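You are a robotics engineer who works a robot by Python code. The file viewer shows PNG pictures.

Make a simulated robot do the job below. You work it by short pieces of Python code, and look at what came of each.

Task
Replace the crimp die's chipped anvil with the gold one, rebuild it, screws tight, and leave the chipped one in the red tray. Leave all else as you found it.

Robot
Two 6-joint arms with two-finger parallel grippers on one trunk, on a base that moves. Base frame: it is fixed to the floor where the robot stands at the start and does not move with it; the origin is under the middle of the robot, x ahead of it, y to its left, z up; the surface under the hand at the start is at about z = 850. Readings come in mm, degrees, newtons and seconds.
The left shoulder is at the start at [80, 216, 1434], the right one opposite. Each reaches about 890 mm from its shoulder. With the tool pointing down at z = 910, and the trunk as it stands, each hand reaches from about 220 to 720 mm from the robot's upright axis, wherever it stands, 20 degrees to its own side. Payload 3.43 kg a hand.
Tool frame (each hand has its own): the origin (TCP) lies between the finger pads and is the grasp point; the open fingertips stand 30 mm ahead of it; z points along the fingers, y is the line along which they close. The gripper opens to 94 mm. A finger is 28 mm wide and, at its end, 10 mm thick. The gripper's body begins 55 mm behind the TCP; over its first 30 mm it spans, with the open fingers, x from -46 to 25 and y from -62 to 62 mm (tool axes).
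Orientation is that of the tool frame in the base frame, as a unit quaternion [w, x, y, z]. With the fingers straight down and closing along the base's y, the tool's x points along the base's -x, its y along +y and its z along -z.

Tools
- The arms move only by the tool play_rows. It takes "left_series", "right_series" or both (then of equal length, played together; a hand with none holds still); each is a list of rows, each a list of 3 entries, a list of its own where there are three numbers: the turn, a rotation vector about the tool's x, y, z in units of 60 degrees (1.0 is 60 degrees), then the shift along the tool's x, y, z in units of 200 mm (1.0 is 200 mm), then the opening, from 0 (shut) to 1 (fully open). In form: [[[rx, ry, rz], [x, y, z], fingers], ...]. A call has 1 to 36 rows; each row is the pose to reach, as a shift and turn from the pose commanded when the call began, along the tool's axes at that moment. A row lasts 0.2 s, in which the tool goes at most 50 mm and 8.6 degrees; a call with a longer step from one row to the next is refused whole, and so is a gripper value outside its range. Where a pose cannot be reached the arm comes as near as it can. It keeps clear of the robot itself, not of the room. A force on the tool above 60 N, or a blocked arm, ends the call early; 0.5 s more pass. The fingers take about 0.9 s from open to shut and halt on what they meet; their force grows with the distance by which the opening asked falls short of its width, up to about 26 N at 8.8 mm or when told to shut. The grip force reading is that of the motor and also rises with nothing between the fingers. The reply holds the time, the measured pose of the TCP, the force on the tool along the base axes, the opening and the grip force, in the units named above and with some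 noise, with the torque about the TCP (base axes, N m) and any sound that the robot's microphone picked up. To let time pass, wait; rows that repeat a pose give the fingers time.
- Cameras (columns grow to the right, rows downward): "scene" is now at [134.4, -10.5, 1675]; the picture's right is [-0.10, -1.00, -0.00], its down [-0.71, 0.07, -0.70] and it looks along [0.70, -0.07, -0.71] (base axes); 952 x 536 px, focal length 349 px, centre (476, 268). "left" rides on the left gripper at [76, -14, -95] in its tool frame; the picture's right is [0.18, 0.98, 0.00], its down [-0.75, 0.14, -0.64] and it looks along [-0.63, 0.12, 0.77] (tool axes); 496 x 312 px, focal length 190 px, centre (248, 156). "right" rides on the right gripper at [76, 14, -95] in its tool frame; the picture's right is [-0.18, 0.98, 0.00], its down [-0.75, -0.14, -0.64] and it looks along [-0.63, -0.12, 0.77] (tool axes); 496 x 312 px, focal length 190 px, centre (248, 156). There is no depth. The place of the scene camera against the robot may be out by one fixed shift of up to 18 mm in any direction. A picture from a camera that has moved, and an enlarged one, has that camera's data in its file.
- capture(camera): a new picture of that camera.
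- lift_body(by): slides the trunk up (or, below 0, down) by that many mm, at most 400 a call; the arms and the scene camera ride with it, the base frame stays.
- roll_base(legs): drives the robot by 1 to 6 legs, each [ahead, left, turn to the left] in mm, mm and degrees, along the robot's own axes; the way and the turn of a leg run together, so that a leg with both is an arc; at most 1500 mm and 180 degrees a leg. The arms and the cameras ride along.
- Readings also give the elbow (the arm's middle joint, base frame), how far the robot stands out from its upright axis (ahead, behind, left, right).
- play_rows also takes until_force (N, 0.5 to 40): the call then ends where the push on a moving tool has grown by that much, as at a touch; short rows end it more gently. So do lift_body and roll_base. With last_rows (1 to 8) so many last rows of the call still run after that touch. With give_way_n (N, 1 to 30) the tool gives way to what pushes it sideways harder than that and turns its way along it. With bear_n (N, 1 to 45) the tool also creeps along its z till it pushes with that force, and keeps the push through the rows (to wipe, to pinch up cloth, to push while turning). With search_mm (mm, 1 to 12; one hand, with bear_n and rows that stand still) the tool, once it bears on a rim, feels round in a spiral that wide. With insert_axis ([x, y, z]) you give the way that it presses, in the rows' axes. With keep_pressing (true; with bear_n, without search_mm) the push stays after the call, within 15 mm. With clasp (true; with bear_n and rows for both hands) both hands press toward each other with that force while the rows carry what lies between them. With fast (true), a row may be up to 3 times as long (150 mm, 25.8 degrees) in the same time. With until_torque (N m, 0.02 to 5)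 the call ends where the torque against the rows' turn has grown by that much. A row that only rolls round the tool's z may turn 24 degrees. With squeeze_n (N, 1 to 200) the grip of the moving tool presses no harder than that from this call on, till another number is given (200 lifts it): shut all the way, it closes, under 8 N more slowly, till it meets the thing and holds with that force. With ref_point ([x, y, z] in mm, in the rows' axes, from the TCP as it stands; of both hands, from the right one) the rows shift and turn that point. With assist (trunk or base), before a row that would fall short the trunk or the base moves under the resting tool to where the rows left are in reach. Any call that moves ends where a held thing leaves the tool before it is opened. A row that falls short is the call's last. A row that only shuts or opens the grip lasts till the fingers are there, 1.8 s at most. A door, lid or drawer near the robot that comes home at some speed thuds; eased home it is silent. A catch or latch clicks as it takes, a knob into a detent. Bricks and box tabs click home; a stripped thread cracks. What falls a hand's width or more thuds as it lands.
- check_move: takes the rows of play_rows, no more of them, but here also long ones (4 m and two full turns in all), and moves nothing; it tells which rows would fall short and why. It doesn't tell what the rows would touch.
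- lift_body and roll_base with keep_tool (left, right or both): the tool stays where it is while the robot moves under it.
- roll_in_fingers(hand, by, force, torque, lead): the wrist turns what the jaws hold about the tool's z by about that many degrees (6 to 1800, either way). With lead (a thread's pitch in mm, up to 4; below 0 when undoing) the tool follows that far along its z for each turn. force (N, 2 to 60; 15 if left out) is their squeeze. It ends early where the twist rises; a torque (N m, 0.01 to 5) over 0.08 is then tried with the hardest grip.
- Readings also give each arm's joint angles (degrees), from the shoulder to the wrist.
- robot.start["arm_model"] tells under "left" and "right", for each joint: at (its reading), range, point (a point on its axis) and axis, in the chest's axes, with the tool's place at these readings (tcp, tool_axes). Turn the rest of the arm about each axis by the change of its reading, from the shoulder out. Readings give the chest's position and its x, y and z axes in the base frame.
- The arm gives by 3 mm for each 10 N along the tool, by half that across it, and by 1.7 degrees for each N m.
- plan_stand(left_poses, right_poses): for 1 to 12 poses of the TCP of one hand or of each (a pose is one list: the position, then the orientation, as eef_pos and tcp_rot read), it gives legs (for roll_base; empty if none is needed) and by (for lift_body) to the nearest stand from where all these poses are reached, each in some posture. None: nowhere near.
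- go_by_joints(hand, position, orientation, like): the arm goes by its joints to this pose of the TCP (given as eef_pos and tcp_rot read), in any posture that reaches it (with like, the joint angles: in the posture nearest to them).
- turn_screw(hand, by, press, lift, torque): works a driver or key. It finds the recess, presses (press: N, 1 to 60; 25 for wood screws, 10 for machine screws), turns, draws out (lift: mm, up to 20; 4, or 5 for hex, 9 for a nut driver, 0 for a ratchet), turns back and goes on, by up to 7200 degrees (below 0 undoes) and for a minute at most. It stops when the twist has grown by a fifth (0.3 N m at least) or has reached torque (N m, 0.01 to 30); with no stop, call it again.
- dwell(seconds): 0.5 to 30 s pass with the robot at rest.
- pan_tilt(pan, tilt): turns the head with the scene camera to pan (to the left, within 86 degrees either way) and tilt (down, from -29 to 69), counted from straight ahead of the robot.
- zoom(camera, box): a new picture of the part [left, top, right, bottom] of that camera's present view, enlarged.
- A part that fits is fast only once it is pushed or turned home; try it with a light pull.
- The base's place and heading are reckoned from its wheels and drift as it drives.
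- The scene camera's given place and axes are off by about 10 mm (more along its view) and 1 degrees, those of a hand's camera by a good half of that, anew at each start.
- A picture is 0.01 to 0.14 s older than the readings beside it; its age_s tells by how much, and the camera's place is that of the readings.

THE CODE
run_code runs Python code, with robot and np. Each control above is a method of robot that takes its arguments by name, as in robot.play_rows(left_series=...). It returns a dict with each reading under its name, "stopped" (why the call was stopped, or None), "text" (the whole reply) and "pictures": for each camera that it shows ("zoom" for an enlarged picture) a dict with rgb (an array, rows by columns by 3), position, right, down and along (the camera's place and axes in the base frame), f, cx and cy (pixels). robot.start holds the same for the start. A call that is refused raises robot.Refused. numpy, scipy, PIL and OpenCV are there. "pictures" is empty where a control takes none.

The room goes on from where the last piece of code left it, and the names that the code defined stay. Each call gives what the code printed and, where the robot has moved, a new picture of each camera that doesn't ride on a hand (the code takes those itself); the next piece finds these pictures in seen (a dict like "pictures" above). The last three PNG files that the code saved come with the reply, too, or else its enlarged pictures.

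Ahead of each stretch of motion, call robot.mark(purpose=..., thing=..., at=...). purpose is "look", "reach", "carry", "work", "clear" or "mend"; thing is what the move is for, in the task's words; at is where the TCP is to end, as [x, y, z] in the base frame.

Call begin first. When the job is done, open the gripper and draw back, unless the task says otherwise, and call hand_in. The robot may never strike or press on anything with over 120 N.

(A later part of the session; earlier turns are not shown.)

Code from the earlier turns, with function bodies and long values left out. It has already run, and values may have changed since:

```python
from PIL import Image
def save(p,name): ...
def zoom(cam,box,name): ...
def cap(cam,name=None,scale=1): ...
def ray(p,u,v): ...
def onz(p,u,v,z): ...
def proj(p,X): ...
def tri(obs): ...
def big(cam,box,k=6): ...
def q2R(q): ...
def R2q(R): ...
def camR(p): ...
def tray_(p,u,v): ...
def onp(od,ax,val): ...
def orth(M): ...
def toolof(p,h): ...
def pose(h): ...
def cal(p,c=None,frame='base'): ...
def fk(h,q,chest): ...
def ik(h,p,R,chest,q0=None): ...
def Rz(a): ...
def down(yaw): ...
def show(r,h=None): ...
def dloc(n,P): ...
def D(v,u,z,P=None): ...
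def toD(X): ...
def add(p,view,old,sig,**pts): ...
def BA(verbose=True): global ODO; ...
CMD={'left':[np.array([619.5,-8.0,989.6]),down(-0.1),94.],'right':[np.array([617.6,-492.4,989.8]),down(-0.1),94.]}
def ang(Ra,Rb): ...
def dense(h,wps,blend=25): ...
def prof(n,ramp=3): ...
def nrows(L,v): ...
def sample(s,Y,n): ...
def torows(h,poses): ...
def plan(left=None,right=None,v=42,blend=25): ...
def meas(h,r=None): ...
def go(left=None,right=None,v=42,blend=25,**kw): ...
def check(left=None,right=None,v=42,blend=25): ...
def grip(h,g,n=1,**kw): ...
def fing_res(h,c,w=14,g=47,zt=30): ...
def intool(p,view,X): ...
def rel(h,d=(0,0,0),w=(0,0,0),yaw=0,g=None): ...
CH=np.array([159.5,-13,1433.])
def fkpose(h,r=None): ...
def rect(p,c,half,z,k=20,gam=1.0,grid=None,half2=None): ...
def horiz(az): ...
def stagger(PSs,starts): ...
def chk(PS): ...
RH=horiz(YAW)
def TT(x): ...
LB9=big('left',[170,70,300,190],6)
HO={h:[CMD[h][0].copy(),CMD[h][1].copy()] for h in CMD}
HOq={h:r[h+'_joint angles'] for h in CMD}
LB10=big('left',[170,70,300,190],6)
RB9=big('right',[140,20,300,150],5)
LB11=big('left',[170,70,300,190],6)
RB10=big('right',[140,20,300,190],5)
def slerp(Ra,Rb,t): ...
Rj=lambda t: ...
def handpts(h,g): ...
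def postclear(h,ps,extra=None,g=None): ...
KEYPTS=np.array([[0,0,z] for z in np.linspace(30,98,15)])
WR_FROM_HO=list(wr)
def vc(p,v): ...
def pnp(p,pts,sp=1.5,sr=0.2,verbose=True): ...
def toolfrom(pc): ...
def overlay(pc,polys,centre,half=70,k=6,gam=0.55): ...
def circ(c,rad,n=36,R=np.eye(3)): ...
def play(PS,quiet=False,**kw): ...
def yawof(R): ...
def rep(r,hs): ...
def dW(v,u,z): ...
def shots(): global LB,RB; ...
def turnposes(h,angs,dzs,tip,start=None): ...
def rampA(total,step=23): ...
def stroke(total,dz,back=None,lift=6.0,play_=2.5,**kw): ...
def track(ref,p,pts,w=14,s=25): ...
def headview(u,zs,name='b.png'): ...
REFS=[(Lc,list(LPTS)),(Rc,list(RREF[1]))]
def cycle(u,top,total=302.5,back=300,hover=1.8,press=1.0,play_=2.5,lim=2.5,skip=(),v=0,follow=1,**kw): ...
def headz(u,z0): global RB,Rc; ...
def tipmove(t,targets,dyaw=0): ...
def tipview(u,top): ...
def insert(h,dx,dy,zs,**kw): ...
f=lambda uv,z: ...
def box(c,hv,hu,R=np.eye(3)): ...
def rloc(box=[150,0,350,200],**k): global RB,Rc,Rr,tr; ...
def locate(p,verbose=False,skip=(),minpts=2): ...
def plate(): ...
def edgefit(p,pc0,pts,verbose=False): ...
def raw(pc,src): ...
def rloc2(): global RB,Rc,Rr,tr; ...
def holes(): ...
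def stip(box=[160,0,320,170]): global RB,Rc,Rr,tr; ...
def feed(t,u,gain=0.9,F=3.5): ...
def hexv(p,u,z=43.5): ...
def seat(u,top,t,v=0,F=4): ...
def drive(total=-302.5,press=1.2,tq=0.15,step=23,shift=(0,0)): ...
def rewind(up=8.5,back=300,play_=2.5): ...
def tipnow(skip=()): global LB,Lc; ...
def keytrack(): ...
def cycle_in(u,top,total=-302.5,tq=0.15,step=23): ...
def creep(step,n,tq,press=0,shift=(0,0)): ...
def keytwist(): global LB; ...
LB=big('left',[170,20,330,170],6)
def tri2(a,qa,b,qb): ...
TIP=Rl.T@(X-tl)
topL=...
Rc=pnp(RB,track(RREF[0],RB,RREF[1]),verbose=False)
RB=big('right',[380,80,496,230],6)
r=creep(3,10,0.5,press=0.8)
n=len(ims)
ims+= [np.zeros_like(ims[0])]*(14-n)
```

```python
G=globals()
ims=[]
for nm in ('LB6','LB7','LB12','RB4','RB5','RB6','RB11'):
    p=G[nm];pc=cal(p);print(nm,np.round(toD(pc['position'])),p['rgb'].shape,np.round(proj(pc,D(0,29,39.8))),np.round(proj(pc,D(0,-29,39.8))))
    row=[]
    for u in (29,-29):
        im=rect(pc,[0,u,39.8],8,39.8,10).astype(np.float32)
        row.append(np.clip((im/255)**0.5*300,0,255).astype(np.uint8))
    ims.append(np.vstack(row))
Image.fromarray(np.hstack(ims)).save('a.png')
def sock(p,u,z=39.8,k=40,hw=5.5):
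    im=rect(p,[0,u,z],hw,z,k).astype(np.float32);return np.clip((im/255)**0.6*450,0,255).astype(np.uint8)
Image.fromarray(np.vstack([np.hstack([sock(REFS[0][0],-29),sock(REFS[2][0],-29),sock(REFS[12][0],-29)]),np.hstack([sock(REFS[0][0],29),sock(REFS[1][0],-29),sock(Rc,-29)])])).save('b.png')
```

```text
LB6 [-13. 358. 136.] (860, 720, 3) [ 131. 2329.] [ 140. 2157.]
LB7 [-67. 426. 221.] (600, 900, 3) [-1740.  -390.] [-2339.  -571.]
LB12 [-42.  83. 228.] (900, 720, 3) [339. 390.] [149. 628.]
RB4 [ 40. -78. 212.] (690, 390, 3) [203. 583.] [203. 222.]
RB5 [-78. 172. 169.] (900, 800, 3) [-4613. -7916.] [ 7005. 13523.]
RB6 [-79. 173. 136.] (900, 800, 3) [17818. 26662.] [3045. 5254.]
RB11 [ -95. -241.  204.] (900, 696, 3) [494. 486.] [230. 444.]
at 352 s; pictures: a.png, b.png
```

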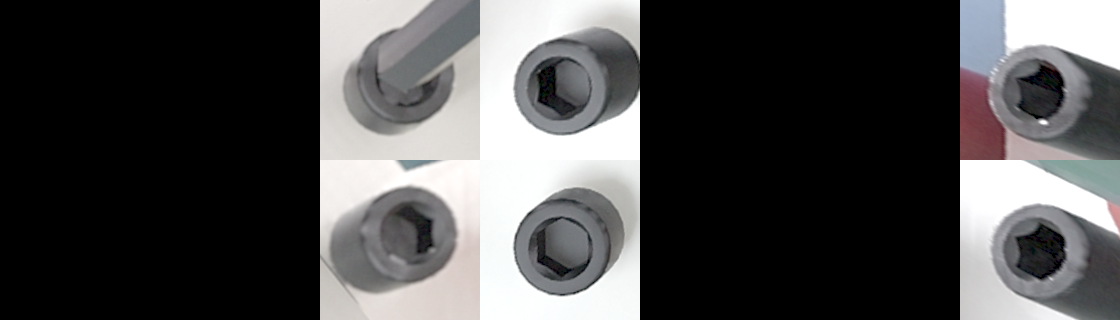

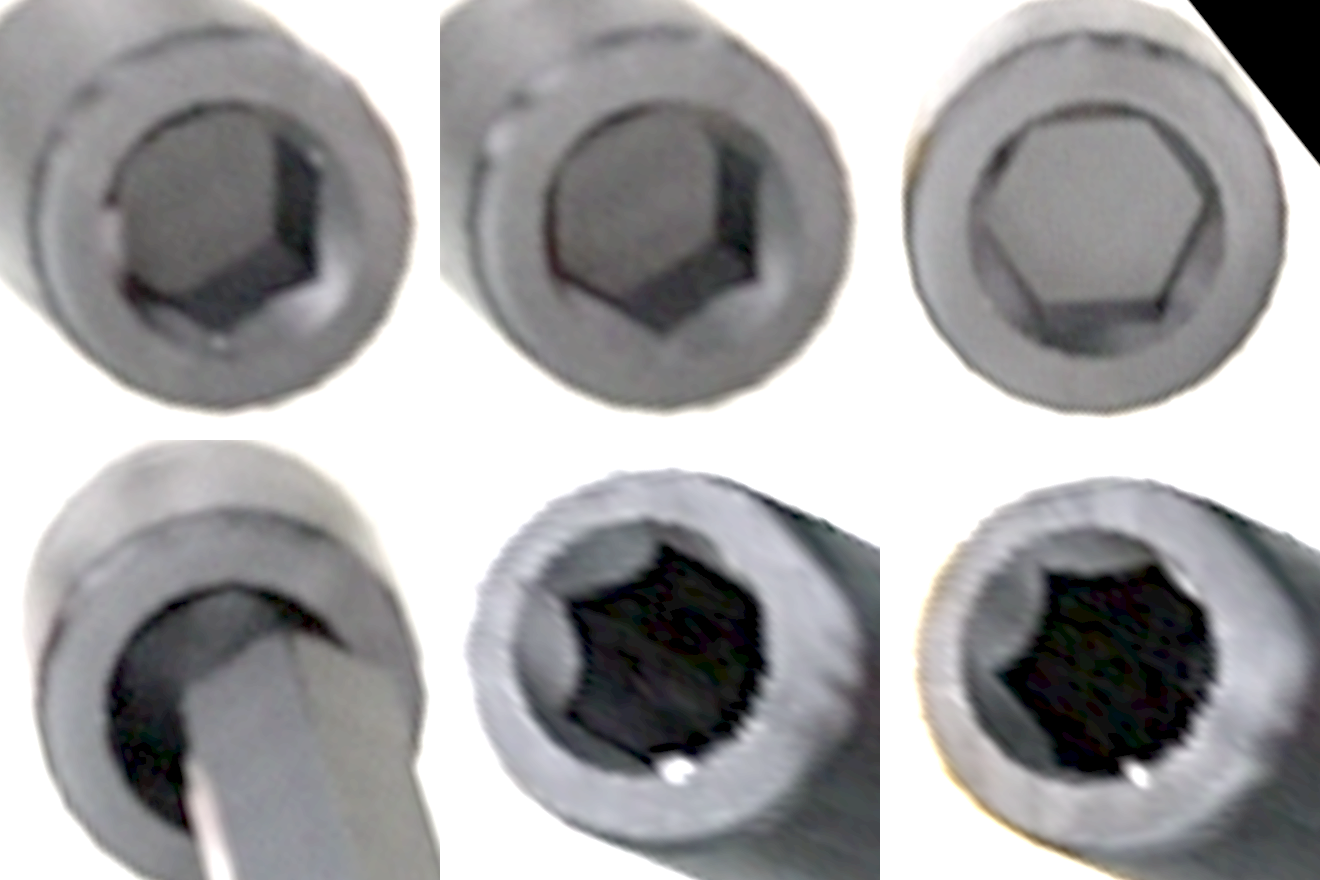

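```python
import linecache
keytwist();Lt=cal(LB,None,'tool')
e0=onp(ray(Lt,542,390),2,8.5);e1=onp(ray(Lt,475,384),2,8.5)
tw=np.degrees(np.arctan2(e1[1]-0.9,e1[0])-np.arctan2(e0[1],e0[0]));print(e0,e1,tw)
b=-tw+2.5
robot.mark(purpose='clear',thing='left clamp screw (ease the key)',at=list(D(0,29,136)))
r=play({'left':turnposes('left',[b*0.35,b*0.7,b*0.92,b],[0,0.4,1.0,1.6],TIP)})
keytwist();save(LB,'a.png')
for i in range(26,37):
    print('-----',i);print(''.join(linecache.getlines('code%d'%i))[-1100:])
```

```text
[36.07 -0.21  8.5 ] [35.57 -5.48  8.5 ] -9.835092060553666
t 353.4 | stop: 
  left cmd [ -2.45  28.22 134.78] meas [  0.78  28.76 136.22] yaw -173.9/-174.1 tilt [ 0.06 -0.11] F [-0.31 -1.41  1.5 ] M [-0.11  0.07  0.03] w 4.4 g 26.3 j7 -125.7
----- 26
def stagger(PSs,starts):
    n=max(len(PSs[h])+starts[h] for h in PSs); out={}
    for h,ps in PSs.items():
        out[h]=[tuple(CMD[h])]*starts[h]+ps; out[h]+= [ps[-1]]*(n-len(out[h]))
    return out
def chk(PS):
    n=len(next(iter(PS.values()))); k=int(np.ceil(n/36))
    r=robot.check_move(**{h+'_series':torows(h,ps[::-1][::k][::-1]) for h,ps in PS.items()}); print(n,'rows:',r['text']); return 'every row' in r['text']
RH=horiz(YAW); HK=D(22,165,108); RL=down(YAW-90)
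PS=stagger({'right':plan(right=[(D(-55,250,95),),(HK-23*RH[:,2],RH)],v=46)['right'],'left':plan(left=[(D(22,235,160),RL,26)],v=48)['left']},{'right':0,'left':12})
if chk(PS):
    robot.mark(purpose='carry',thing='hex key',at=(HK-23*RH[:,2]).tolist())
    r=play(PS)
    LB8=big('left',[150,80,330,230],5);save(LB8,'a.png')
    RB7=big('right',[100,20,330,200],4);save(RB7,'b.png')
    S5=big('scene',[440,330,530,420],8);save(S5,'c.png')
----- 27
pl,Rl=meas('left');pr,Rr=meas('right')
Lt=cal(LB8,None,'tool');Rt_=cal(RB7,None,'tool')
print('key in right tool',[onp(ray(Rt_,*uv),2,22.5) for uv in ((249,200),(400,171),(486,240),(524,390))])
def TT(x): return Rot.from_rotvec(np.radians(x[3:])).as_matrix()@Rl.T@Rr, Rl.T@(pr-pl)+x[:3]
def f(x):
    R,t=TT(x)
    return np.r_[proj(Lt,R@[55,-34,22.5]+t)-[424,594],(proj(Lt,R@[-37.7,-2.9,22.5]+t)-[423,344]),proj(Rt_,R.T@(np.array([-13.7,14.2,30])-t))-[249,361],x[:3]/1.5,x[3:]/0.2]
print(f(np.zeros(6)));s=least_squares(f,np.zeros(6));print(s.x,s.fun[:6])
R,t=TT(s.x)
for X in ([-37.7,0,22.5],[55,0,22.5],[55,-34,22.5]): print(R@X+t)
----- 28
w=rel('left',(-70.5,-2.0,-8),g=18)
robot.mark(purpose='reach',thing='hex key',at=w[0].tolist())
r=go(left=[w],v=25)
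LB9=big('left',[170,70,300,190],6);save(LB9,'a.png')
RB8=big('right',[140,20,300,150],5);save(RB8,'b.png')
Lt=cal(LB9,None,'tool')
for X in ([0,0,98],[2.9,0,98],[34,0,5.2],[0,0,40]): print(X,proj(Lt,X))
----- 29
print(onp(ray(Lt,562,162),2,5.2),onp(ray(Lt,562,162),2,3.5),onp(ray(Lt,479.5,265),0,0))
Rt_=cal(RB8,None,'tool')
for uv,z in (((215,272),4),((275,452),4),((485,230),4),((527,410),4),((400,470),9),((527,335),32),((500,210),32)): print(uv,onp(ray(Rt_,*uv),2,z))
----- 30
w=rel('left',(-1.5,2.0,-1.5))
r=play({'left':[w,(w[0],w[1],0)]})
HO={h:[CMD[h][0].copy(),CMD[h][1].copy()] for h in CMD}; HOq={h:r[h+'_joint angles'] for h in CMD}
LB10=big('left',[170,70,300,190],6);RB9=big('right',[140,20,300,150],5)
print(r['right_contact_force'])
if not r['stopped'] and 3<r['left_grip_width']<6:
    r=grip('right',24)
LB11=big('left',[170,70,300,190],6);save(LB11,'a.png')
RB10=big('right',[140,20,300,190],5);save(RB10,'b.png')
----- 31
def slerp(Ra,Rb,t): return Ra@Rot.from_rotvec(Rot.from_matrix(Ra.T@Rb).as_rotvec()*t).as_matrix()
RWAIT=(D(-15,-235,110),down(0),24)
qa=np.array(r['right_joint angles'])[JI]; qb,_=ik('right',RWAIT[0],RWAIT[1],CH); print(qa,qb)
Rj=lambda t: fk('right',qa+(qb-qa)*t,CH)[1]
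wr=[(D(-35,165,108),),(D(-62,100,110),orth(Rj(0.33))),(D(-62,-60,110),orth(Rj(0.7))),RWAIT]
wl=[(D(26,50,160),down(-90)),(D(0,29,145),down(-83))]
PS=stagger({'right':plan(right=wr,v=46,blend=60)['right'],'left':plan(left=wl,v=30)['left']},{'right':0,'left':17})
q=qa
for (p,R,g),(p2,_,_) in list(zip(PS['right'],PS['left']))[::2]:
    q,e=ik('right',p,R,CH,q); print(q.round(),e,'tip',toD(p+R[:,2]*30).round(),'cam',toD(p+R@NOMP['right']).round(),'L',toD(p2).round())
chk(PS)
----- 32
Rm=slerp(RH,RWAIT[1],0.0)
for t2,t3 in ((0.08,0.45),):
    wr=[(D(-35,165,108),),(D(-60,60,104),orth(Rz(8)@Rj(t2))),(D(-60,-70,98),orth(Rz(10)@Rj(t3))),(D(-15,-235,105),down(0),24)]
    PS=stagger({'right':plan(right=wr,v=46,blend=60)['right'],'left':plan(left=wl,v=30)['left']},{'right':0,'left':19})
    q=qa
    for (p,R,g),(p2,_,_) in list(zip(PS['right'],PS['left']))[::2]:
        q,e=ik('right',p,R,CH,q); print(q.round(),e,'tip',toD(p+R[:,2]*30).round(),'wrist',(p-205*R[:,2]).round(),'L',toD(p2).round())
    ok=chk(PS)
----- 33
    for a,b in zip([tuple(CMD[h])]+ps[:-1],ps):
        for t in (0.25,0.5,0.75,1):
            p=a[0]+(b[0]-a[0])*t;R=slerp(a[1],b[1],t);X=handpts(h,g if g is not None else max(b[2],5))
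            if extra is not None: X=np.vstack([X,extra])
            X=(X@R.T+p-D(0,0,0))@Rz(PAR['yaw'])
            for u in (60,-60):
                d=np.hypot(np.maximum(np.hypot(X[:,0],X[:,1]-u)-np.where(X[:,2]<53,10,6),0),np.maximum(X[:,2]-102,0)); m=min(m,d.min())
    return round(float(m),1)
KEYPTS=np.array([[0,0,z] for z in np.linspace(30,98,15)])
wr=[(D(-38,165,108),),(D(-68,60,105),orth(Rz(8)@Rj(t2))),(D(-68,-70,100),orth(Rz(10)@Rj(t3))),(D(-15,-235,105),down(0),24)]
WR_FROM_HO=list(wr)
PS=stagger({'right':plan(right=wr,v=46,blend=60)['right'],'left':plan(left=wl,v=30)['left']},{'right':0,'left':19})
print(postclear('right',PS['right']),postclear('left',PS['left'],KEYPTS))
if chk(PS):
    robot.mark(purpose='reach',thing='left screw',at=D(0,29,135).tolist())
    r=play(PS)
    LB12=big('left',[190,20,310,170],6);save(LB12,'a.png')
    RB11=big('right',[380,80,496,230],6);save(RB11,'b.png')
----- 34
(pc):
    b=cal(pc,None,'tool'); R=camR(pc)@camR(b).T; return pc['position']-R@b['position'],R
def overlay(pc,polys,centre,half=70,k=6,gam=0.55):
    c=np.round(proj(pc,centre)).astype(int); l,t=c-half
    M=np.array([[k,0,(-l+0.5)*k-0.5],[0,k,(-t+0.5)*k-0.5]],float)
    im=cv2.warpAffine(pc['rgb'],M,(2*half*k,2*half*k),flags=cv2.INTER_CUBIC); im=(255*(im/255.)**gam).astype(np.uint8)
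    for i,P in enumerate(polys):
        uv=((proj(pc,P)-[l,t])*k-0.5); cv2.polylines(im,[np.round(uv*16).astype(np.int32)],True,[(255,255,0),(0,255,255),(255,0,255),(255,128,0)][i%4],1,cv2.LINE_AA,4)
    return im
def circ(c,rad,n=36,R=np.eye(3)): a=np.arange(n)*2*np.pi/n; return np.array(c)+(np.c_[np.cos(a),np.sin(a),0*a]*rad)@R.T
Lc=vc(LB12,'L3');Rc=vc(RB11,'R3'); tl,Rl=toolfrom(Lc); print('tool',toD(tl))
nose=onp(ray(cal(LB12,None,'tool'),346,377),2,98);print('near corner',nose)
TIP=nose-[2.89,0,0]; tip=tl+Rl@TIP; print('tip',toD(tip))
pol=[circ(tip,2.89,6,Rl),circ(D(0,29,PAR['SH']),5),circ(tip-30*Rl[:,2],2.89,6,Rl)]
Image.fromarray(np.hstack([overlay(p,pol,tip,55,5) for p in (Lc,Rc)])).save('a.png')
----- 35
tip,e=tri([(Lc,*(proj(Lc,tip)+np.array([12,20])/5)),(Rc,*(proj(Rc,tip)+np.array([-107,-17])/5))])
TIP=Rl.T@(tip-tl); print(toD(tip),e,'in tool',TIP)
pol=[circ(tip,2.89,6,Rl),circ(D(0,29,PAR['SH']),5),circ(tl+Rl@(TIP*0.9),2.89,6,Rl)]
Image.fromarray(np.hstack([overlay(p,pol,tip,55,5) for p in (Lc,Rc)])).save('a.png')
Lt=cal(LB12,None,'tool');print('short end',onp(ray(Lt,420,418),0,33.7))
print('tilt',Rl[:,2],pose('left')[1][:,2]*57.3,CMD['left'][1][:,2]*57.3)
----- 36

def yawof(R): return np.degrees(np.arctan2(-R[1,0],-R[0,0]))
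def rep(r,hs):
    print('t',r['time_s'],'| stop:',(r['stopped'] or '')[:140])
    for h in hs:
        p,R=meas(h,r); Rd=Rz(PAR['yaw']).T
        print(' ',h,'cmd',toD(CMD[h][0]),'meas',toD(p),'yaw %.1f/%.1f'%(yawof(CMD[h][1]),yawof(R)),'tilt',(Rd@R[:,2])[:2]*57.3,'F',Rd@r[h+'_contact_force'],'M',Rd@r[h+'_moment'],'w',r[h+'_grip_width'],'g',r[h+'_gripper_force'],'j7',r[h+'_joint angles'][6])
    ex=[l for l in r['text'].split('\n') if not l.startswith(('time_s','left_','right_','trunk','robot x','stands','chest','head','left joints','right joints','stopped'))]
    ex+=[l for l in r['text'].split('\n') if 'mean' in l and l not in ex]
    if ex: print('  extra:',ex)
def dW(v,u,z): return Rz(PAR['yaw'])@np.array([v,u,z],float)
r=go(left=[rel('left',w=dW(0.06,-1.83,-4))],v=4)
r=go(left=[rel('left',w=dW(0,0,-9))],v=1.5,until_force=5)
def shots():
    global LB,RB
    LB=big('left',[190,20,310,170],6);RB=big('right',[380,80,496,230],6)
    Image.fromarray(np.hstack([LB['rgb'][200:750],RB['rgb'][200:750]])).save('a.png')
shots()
at 353 s; pictures: scene, a.png
```

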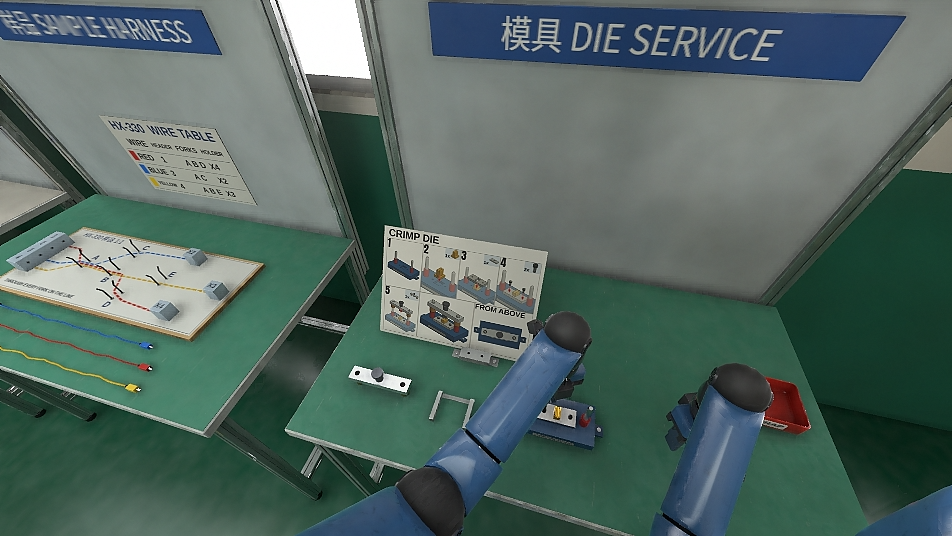

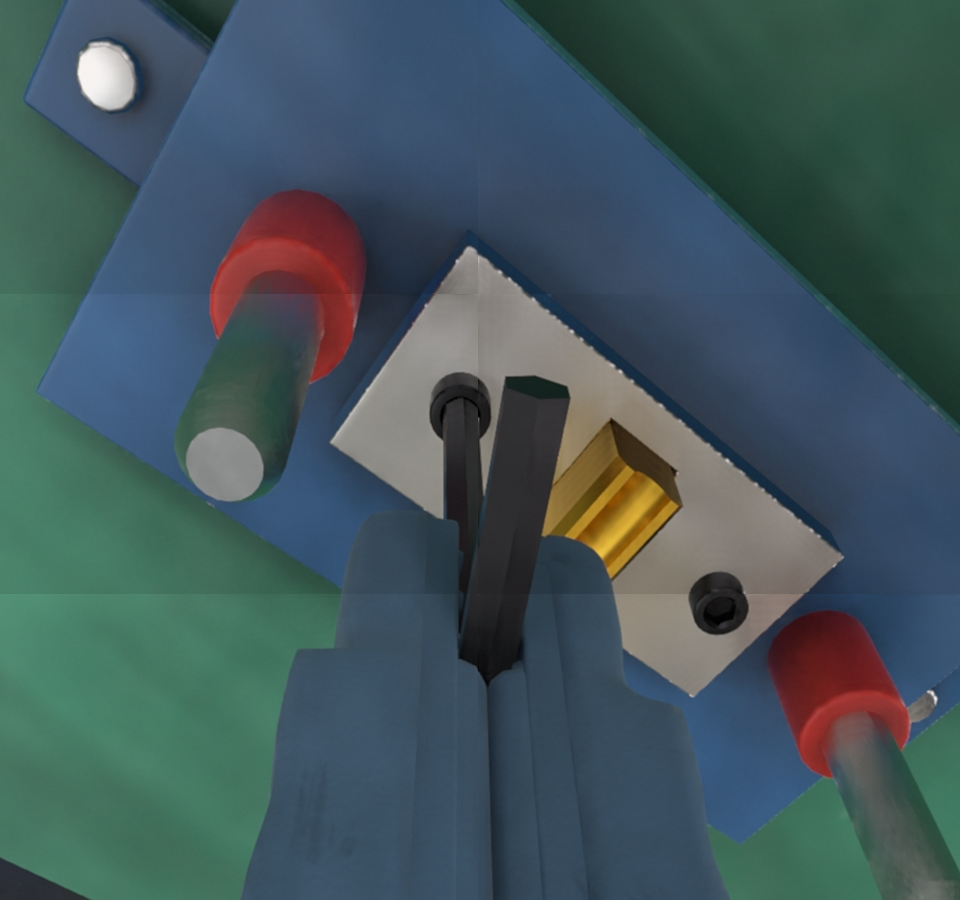

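```python
print(toD(HO['left'][0]),yawof(HO['left'][1]),toD(HO['right'][0]),HOq,r['chest position'],CH)
p0,R0,_=CMD['left']
pre=[(p0+[0,0,4],R0,0),(p0+[0,0,12],R0,0)]
sv=list(CMD['left']);CMD['left']=list(pre[-1])
pl=pre+plan(left=[(D(2,29,160),down(-168)),(D(27,48,165),down(-145)),(HO['left'][0],HO['left'][1])],v=30,blend=15)['left']
CMD['left']=sv
wr=[WR_FROM_HO[2],WR_FROM_HO[1],(D(-38,165,108),RH,24)]
pr=plan(right=wr,v=46,blend=60)['right']
print(len(pl),len(pr))
PS=stagger({'right':pr,'left':pl},{'right':max(0,len(pl)+19-len(pr)),'left':0})
print(postclear('right',PS['right']),postclear('left',PS['left'],KEYPTS))
for (p,R,g),(p2,R2,_) in list(zip(PS['right'],PS['left']))[::2]:
    print('R tip',toD(p+R[:,2]*30).round(),'wrist',(p-205*R[:,2]).round(),'L tip',toD(p2+R2@TIP).round(),round(yawof(R2)))
chk(PS)
```

```text
[ 21.77 163.03 169.27] -111.13099087554457 [ -1.24 165.   107.77] {'left': [-33.7, 28.7, 0.0, 84.6, 0.0, -113.1, -77.2], 'right': [-46.7, -3.4, 0.0, 79.4, -95.9, -68.5, -75.0]} [159.0, -13.1, 1434.1] [ 159.5  -13.  1433. ]
18 26
25.0 9.6
R tip [ -15. -235.   75.] wrist [ 488. -442. 1160.] L tip [-2. 29. 40.] -174
R tip [ -15. -235.   75.] wrist [ 488. -442. 1160.] L tip [-1. 29. 50.] -173
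R tip [ -15. -235.   75.] wrist [ 488. -442. 1160.] L tip [ 4. 31. 61.] -167
R tip [ -15. -235.   75.] wrist [ 488. -442. 1160.] L tip [15. 39. 63.] -157
R tip [ -15. -235.   75.] wrist [ 488. -442. 1160.] L tip [25. 47. 65.] -147
R tip [ -15. -235.   75.] wrist [ 488. -442. 1160.] L tip [26. 74. 67.] -138
R tip [ -18. -226.   75.] wrist [ 492. -418. 1159.] L tip [ 25. 107.  68.] -128
R tip [ -25. -206.   75.] wrist [ 497. -363. 1155.] L tip [ 23. 139.  69.] -118
R tip [ -32. -183.   75.] wrist [ 497. -301. 1144.] L tip [ 22. 160.  70.] -112
R tip [ -38. -158.   76.] wrist [ 489. -242. 1129.] L tip [ 22. 164.  70.] -111
R tip [ -43. -133.   78.] wrist [ 474. -189. 1110.] L tip [ 22. 164.  70.] -111
R tip [ -48. -106.   80.] wrist [ 455. -142. 1088.] L tip [ 22. 164.  70.] -111
R tip [-50. -77.  84.] wrist [ 432. -105. 1065.] L tip [ 22. 164.  70.] -111
R tip [-46. -45.  89.] wrist [ 409.  -78. 1039.] L tip [ 22. 164.  70.] -111
R tip [-42. -12.  94.] wrist [ 389.  -63. 1014.] L tip [ 22. 164.  70.] -111
R tip [-40.  22.  98.] wrist [372. -57. 991.] L tip [ 22. 164.  70.] -111
R tip [-35.  64. 102.] wrist [368. -52. 974.] L tip [ 22. 164.  70.] -111
R tip [-17. 132. 106.] wrist [402.  -9. 962.] L tip [ 22. 164.  70.] -111
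R tip [ -8. 165. 108.] wrist [420.  13. 958.] L tip [ 22. 164.  70.] -111
37 rows: every row is in reach
at 353 s; pictures: scene
```

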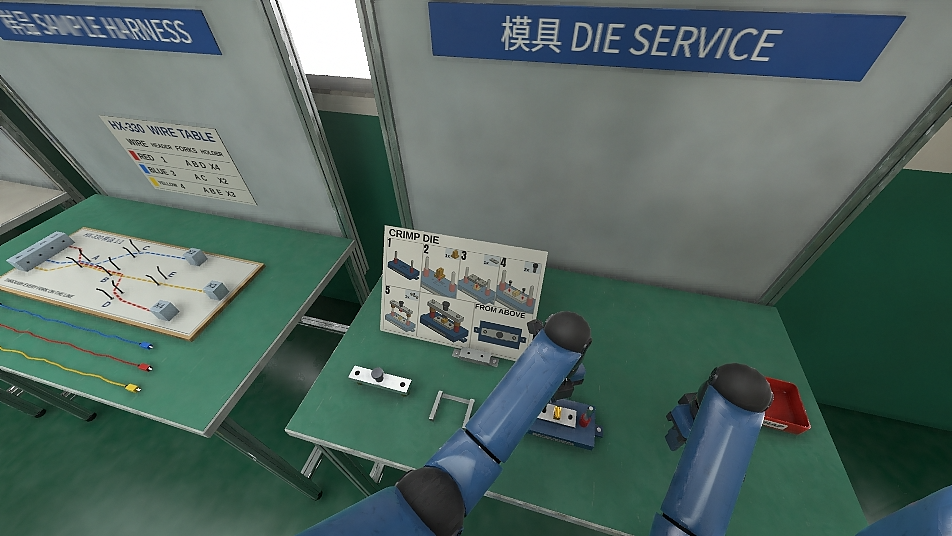

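```python
PS=stagger({'right':pr,'left':pl},{'right':10,'left':0})
if chk(PS):
    robot.mark(purpose='carry',thing='hex key (hand over, to put it back)',at=HO['left'][0].tolist())
    r=play(PS)
    LBa=big('left',[170,70,300,190],6);RBa=big('right',[140,20,300,150],5)
    Image.fromarray(np.hstack([LBa['rgb'],LB10['rgb']])).save('a.png')
    Image.fromarray(np.hstack([RBa['rgb'],RB9['rgb']])).save('b.png')
```

```text
36 rows: every row is in reach
t 361.1 | stop: 
  right cmd [-38. 165. 108.] meas [-36.41 165.58 111.1 ] yaw -0.0/113.6 tilt [57.3   0.28] F [-0.07  0.19  0.1 ] M [ 0.02 -0.02 -0.01] w 23.8 g 0.1 j7 -76.4
  left cmd [ 21.77 163.03 169.27] meas [ 25.26 162.56 170.57] yaw -111.1/-111.3 tilt [ 0.13 -0.1 ] F [ 0.53 -1.08  0.4 ] M [0.   0.02 0.02] w 4.3 g 26.4 j7 -77.5
at 361 s; pictures: scene, a.png, b.png
```

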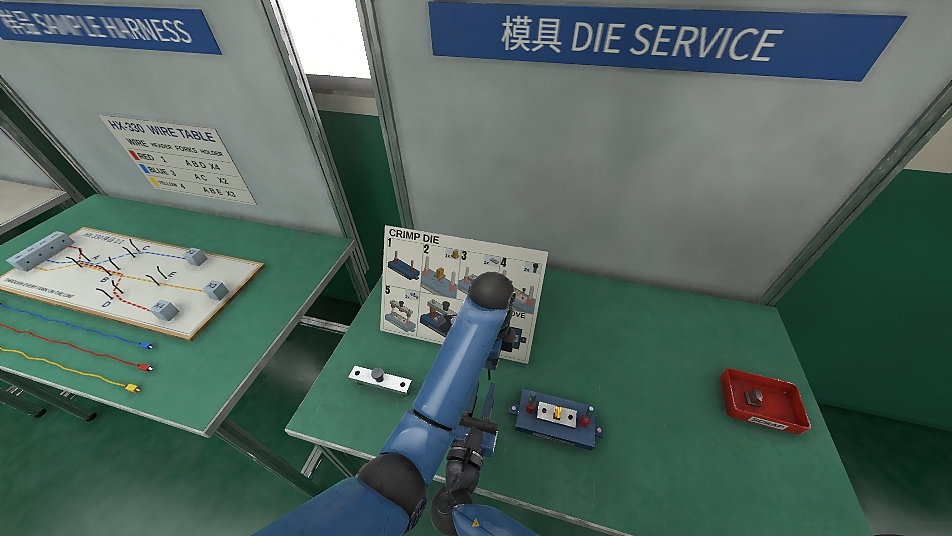

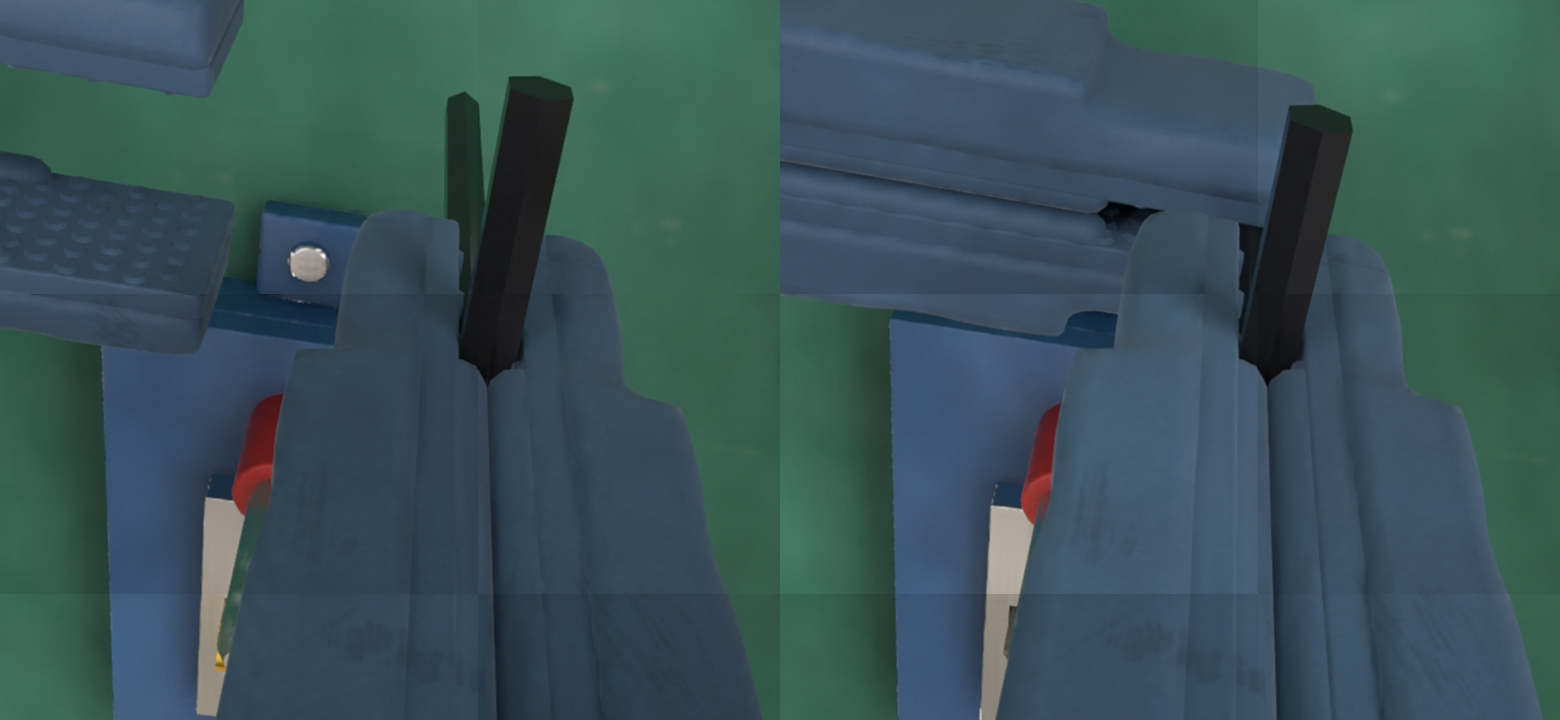

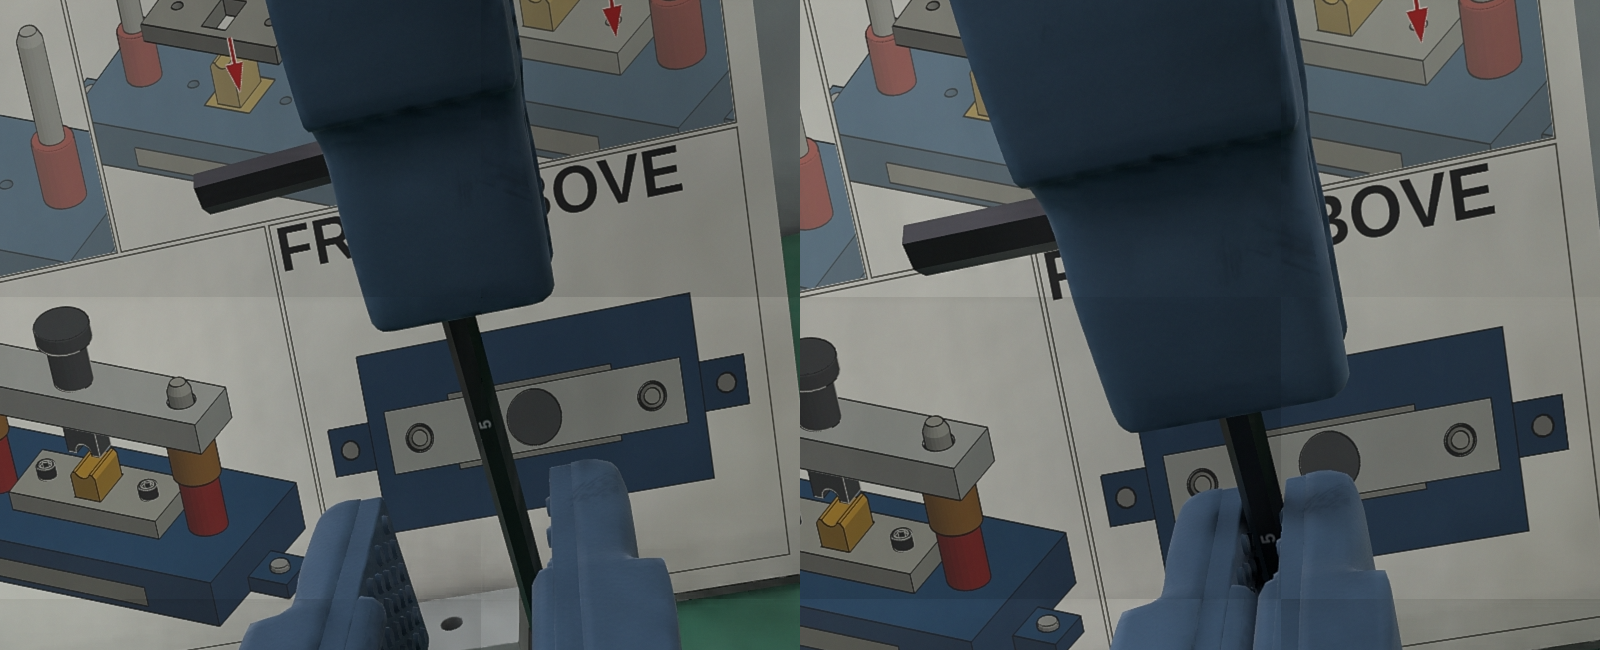

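```python
T=HO['right'][0]+dW(0.5,1.3,0)
robot.mark(purpose='reach',thing='hex key (hand over)',at=T.tolist())
r=go(right=[(T,HO['right'][1],24)],v=16)
LBa=big('left',[170,70,300,190],6);RBa=big('right',[140,20,300,190],5)
Image.fromarray(np.hstack([LBa['rgb'],LB11['rgb']])).save('a.png')
Image.fromarray(np.hstack([RBa['rgb'],RB10['rgb']])).save('b.png')
rep(r,['left'])
```

```text
t 362.2 | stop: 
  right cmd [ -0.74 166.3  107.77] meas [  0.19 165.63 109.17] yaw -57.6/114.9 tilt [57.3   0.32] F [-0.25 -0.74  0.  ] M [0.   0.   0.01] w 23.8 g 0.0 j7 -75.4
t 362.2 | stop: 
  left cmd [ 21.77 163.03 169.27] meas [ 25.35 162.6  170.51] yaw -111.1/-111.3 tilt [ 0.13 -0.1 ] F [-0.04  0.09 -0.6 ] M [ 0.01 -0.02 -0.01] w 4.3 g 26.0 j7 -77.5
at 362 s; pictures: scene, a.png, b.png
```

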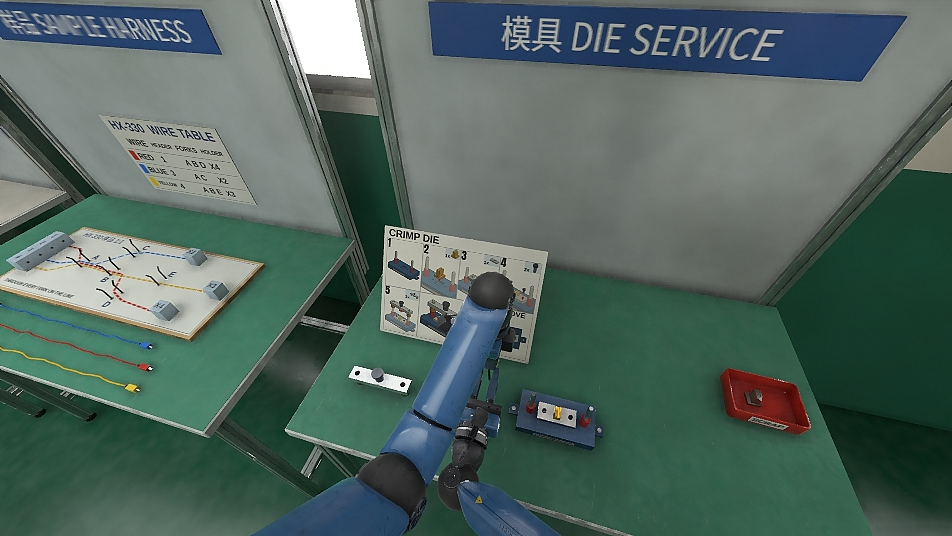

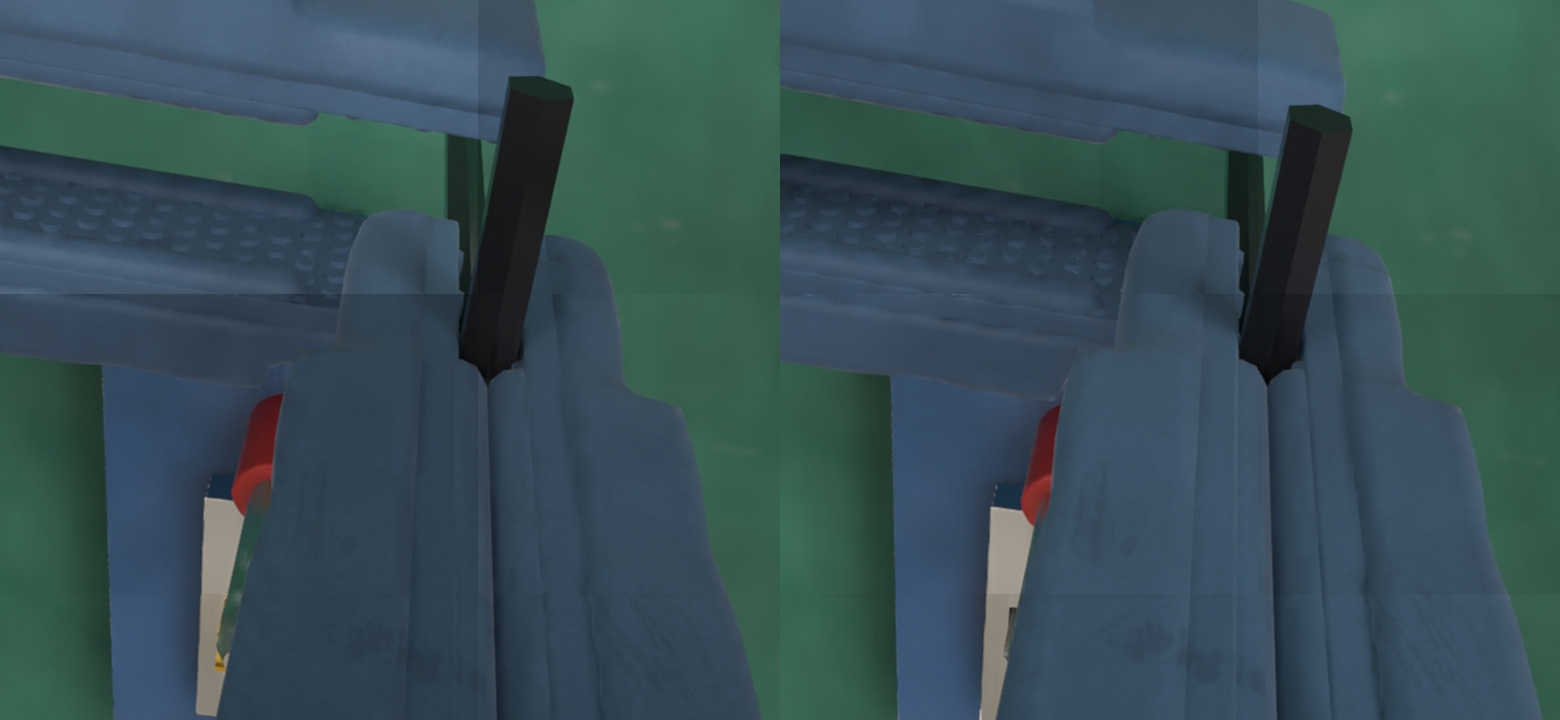

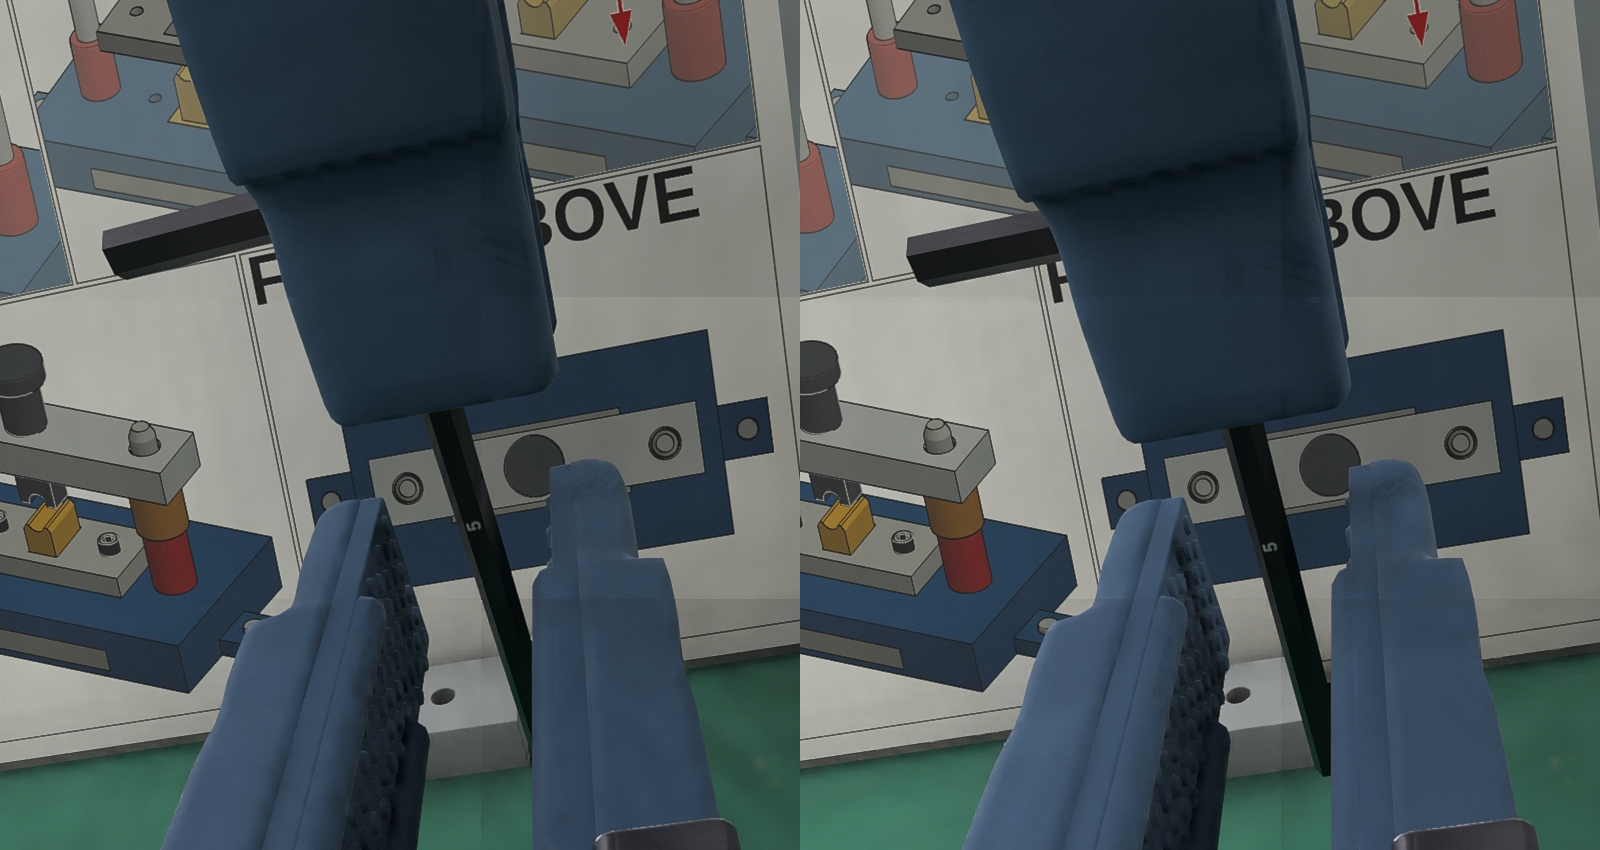

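```python
w=rel('right',w=dW(2.5,-0.7,1.2))
r=play({'right':[w,(w[0],w[1],0)]});rep(r,['left'])
if not r['stopped'] and 3<r['right_grip_width']<6.5:
    robot.mark(purpose='clear',thing='hex key (left hand lets go)',at=CMD['left'][0].tolist())
    r=grip('left',20);rep(r,['right'])
LBa=big('left',[170,70,300,190],6);RBa=big('right',[140,20,300,150],5)
Image.fromarray(np.hstack([LBa['rgb'],LB9['rgb']])).save('a.png')
Image.fromarray(np.hstack([RBa['rgb'],RB9['rgb']])).save('b.png')
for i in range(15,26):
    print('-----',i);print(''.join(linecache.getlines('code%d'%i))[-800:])
```

```text
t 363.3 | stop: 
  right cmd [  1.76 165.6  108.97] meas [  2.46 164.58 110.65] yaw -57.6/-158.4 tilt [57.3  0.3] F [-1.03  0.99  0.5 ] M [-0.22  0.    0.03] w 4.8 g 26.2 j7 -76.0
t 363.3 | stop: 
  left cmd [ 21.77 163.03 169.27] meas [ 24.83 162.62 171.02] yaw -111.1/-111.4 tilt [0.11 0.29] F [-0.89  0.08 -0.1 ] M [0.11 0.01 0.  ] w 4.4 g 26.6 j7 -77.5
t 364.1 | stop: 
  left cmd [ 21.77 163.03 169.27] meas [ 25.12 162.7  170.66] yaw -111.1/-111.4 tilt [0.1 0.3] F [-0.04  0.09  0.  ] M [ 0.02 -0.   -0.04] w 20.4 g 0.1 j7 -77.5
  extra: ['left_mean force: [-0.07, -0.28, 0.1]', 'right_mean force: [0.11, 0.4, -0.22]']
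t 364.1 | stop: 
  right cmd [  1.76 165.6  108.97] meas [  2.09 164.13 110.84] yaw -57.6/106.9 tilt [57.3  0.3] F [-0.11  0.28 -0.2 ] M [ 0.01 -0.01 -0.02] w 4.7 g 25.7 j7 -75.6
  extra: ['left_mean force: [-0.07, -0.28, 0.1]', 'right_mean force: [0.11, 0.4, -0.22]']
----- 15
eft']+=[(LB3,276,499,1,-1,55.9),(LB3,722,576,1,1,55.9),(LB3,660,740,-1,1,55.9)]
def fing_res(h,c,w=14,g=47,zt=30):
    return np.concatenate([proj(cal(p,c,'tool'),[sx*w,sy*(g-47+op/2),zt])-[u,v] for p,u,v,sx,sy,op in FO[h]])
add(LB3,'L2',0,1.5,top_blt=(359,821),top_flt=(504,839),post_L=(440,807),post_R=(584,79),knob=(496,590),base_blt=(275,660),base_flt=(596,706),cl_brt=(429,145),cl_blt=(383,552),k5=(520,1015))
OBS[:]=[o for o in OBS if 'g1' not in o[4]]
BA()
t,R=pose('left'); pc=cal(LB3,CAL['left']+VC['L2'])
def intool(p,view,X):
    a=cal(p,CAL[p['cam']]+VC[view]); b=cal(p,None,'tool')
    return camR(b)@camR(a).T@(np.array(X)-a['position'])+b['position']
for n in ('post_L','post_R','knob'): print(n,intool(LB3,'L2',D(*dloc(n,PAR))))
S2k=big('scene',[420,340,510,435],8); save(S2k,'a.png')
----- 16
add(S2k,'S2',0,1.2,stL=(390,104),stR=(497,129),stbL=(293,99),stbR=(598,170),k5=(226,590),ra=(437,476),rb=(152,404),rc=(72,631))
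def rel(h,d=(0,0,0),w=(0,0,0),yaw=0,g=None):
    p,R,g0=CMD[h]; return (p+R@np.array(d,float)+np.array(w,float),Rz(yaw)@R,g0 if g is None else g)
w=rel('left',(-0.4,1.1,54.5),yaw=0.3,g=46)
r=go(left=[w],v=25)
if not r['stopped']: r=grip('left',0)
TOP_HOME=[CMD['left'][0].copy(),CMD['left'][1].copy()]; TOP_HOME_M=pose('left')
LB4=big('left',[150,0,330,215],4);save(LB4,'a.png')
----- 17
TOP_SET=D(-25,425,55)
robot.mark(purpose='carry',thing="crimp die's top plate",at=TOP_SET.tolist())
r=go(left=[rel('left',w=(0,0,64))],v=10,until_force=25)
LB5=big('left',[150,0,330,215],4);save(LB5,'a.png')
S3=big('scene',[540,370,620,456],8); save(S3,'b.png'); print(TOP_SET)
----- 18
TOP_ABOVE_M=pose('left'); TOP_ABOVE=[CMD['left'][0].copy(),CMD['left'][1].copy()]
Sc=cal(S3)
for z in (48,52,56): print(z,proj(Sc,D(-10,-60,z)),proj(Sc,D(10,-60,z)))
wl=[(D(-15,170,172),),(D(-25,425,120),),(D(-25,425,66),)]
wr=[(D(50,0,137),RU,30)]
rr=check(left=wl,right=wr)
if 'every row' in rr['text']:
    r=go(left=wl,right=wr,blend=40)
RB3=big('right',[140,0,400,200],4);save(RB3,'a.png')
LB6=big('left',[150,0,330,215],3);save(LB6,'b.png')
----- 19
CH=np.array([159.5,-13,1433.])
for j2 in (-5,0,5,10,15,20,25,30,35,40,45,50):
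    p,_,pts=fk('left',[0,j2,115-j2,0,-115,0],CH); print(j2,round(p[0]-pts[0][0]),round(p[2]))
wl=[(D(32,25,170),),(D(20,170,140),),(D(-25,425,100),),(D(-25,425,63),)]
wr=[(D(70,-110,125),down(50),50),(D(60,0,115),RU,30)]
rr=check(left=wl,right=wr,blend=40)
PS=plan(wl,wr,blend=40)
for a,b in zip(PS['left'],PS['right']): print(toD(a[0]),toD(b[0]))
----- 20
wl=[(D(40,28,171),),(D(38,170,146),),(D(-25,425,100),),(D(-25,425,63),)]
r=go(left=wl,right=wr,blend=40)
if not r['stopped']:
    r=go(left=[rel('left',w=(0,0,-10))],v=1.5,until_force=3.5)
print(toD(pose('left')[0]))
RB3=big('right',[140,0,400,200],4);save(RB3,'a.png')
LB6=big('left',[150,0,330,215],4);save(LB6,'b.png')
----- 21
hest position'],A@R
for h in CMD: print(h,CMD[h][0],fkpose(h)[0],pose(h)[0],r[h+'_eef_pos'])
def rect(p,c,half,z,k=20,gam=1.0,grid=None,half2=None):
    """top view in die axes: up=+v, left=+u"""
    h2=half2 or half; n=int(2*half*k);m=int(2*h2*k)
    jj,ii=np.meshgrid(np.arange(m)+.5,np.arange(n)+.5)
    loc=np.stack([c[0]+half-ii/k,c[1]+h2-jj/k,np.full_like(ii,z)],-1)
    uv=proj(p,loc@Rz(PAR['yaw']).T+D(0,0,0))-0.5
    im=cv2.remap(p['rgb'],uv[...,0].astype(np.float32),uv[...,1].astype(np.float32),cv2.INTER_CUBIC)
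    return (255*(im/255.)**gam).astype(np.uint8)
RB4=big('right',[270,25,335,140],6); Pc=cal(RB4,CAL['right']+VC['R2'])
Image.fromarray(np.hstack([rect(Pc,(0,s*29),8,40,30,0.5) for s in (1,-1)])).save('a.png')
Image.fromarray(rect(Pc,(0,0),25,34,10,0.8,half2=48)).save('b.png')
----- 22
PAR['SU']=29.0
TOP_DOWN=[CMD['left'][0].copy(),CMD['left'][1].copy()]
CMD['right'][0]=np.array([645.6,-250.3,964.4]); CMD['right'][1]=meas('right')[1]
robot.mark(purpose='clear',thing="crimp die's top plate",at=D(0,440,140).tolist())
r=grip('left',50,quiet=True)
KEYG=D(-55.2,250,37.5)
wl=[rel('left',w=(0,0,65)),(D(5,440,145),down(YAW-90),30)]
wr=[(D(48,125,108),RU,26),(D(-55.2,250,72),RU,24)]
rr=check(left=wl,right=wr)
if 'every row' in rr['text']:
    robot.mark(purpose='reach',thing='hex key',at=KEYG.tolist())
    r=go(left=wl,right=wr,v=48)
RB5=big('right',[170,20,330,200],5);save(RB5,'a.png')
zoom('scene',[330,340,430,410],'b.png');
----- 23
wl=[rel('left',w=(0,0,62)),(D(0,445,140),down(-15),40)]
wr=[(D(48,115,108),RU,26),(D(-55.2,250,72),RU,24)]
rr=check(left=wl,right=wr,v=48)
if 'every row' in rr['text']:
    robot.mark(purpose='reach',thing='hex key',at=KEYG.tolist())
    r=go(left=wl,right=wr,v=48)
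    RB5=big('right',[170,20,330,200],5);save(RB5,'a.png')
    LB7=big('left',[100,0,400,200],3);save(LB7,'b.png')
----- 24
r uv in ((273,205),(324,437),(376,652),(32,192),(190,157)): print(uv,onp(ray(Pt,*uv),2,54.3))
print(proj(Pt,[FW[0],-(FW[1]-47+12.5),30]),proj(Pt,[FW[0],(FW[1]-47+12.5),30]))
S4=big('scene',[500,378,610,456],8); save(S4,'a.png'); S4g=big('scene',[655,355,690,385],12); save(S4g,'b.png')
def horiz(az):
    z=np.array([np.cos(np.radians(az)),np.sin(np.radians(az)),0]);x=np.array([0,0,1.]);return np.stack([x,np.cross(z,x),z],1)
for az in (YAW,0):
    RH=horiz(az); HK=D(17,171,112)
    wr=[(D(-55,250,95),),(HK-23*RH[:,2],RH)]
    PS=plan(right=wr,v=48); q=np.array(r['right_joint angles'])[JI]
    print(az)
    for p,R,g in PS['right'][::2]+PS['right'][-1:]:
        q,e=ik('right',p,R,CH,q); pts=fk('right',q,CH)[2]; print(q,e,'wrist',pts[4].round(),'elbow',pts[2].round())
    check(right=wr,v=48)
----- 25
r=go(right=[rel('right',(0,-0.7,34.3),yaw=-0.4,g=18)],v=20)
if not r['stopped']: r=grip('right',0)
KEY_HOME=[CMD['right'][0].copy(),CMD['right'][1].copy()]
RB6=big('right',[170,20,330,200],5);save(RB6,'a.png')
at 364 s; pictures: scene, a.png, b.png
```

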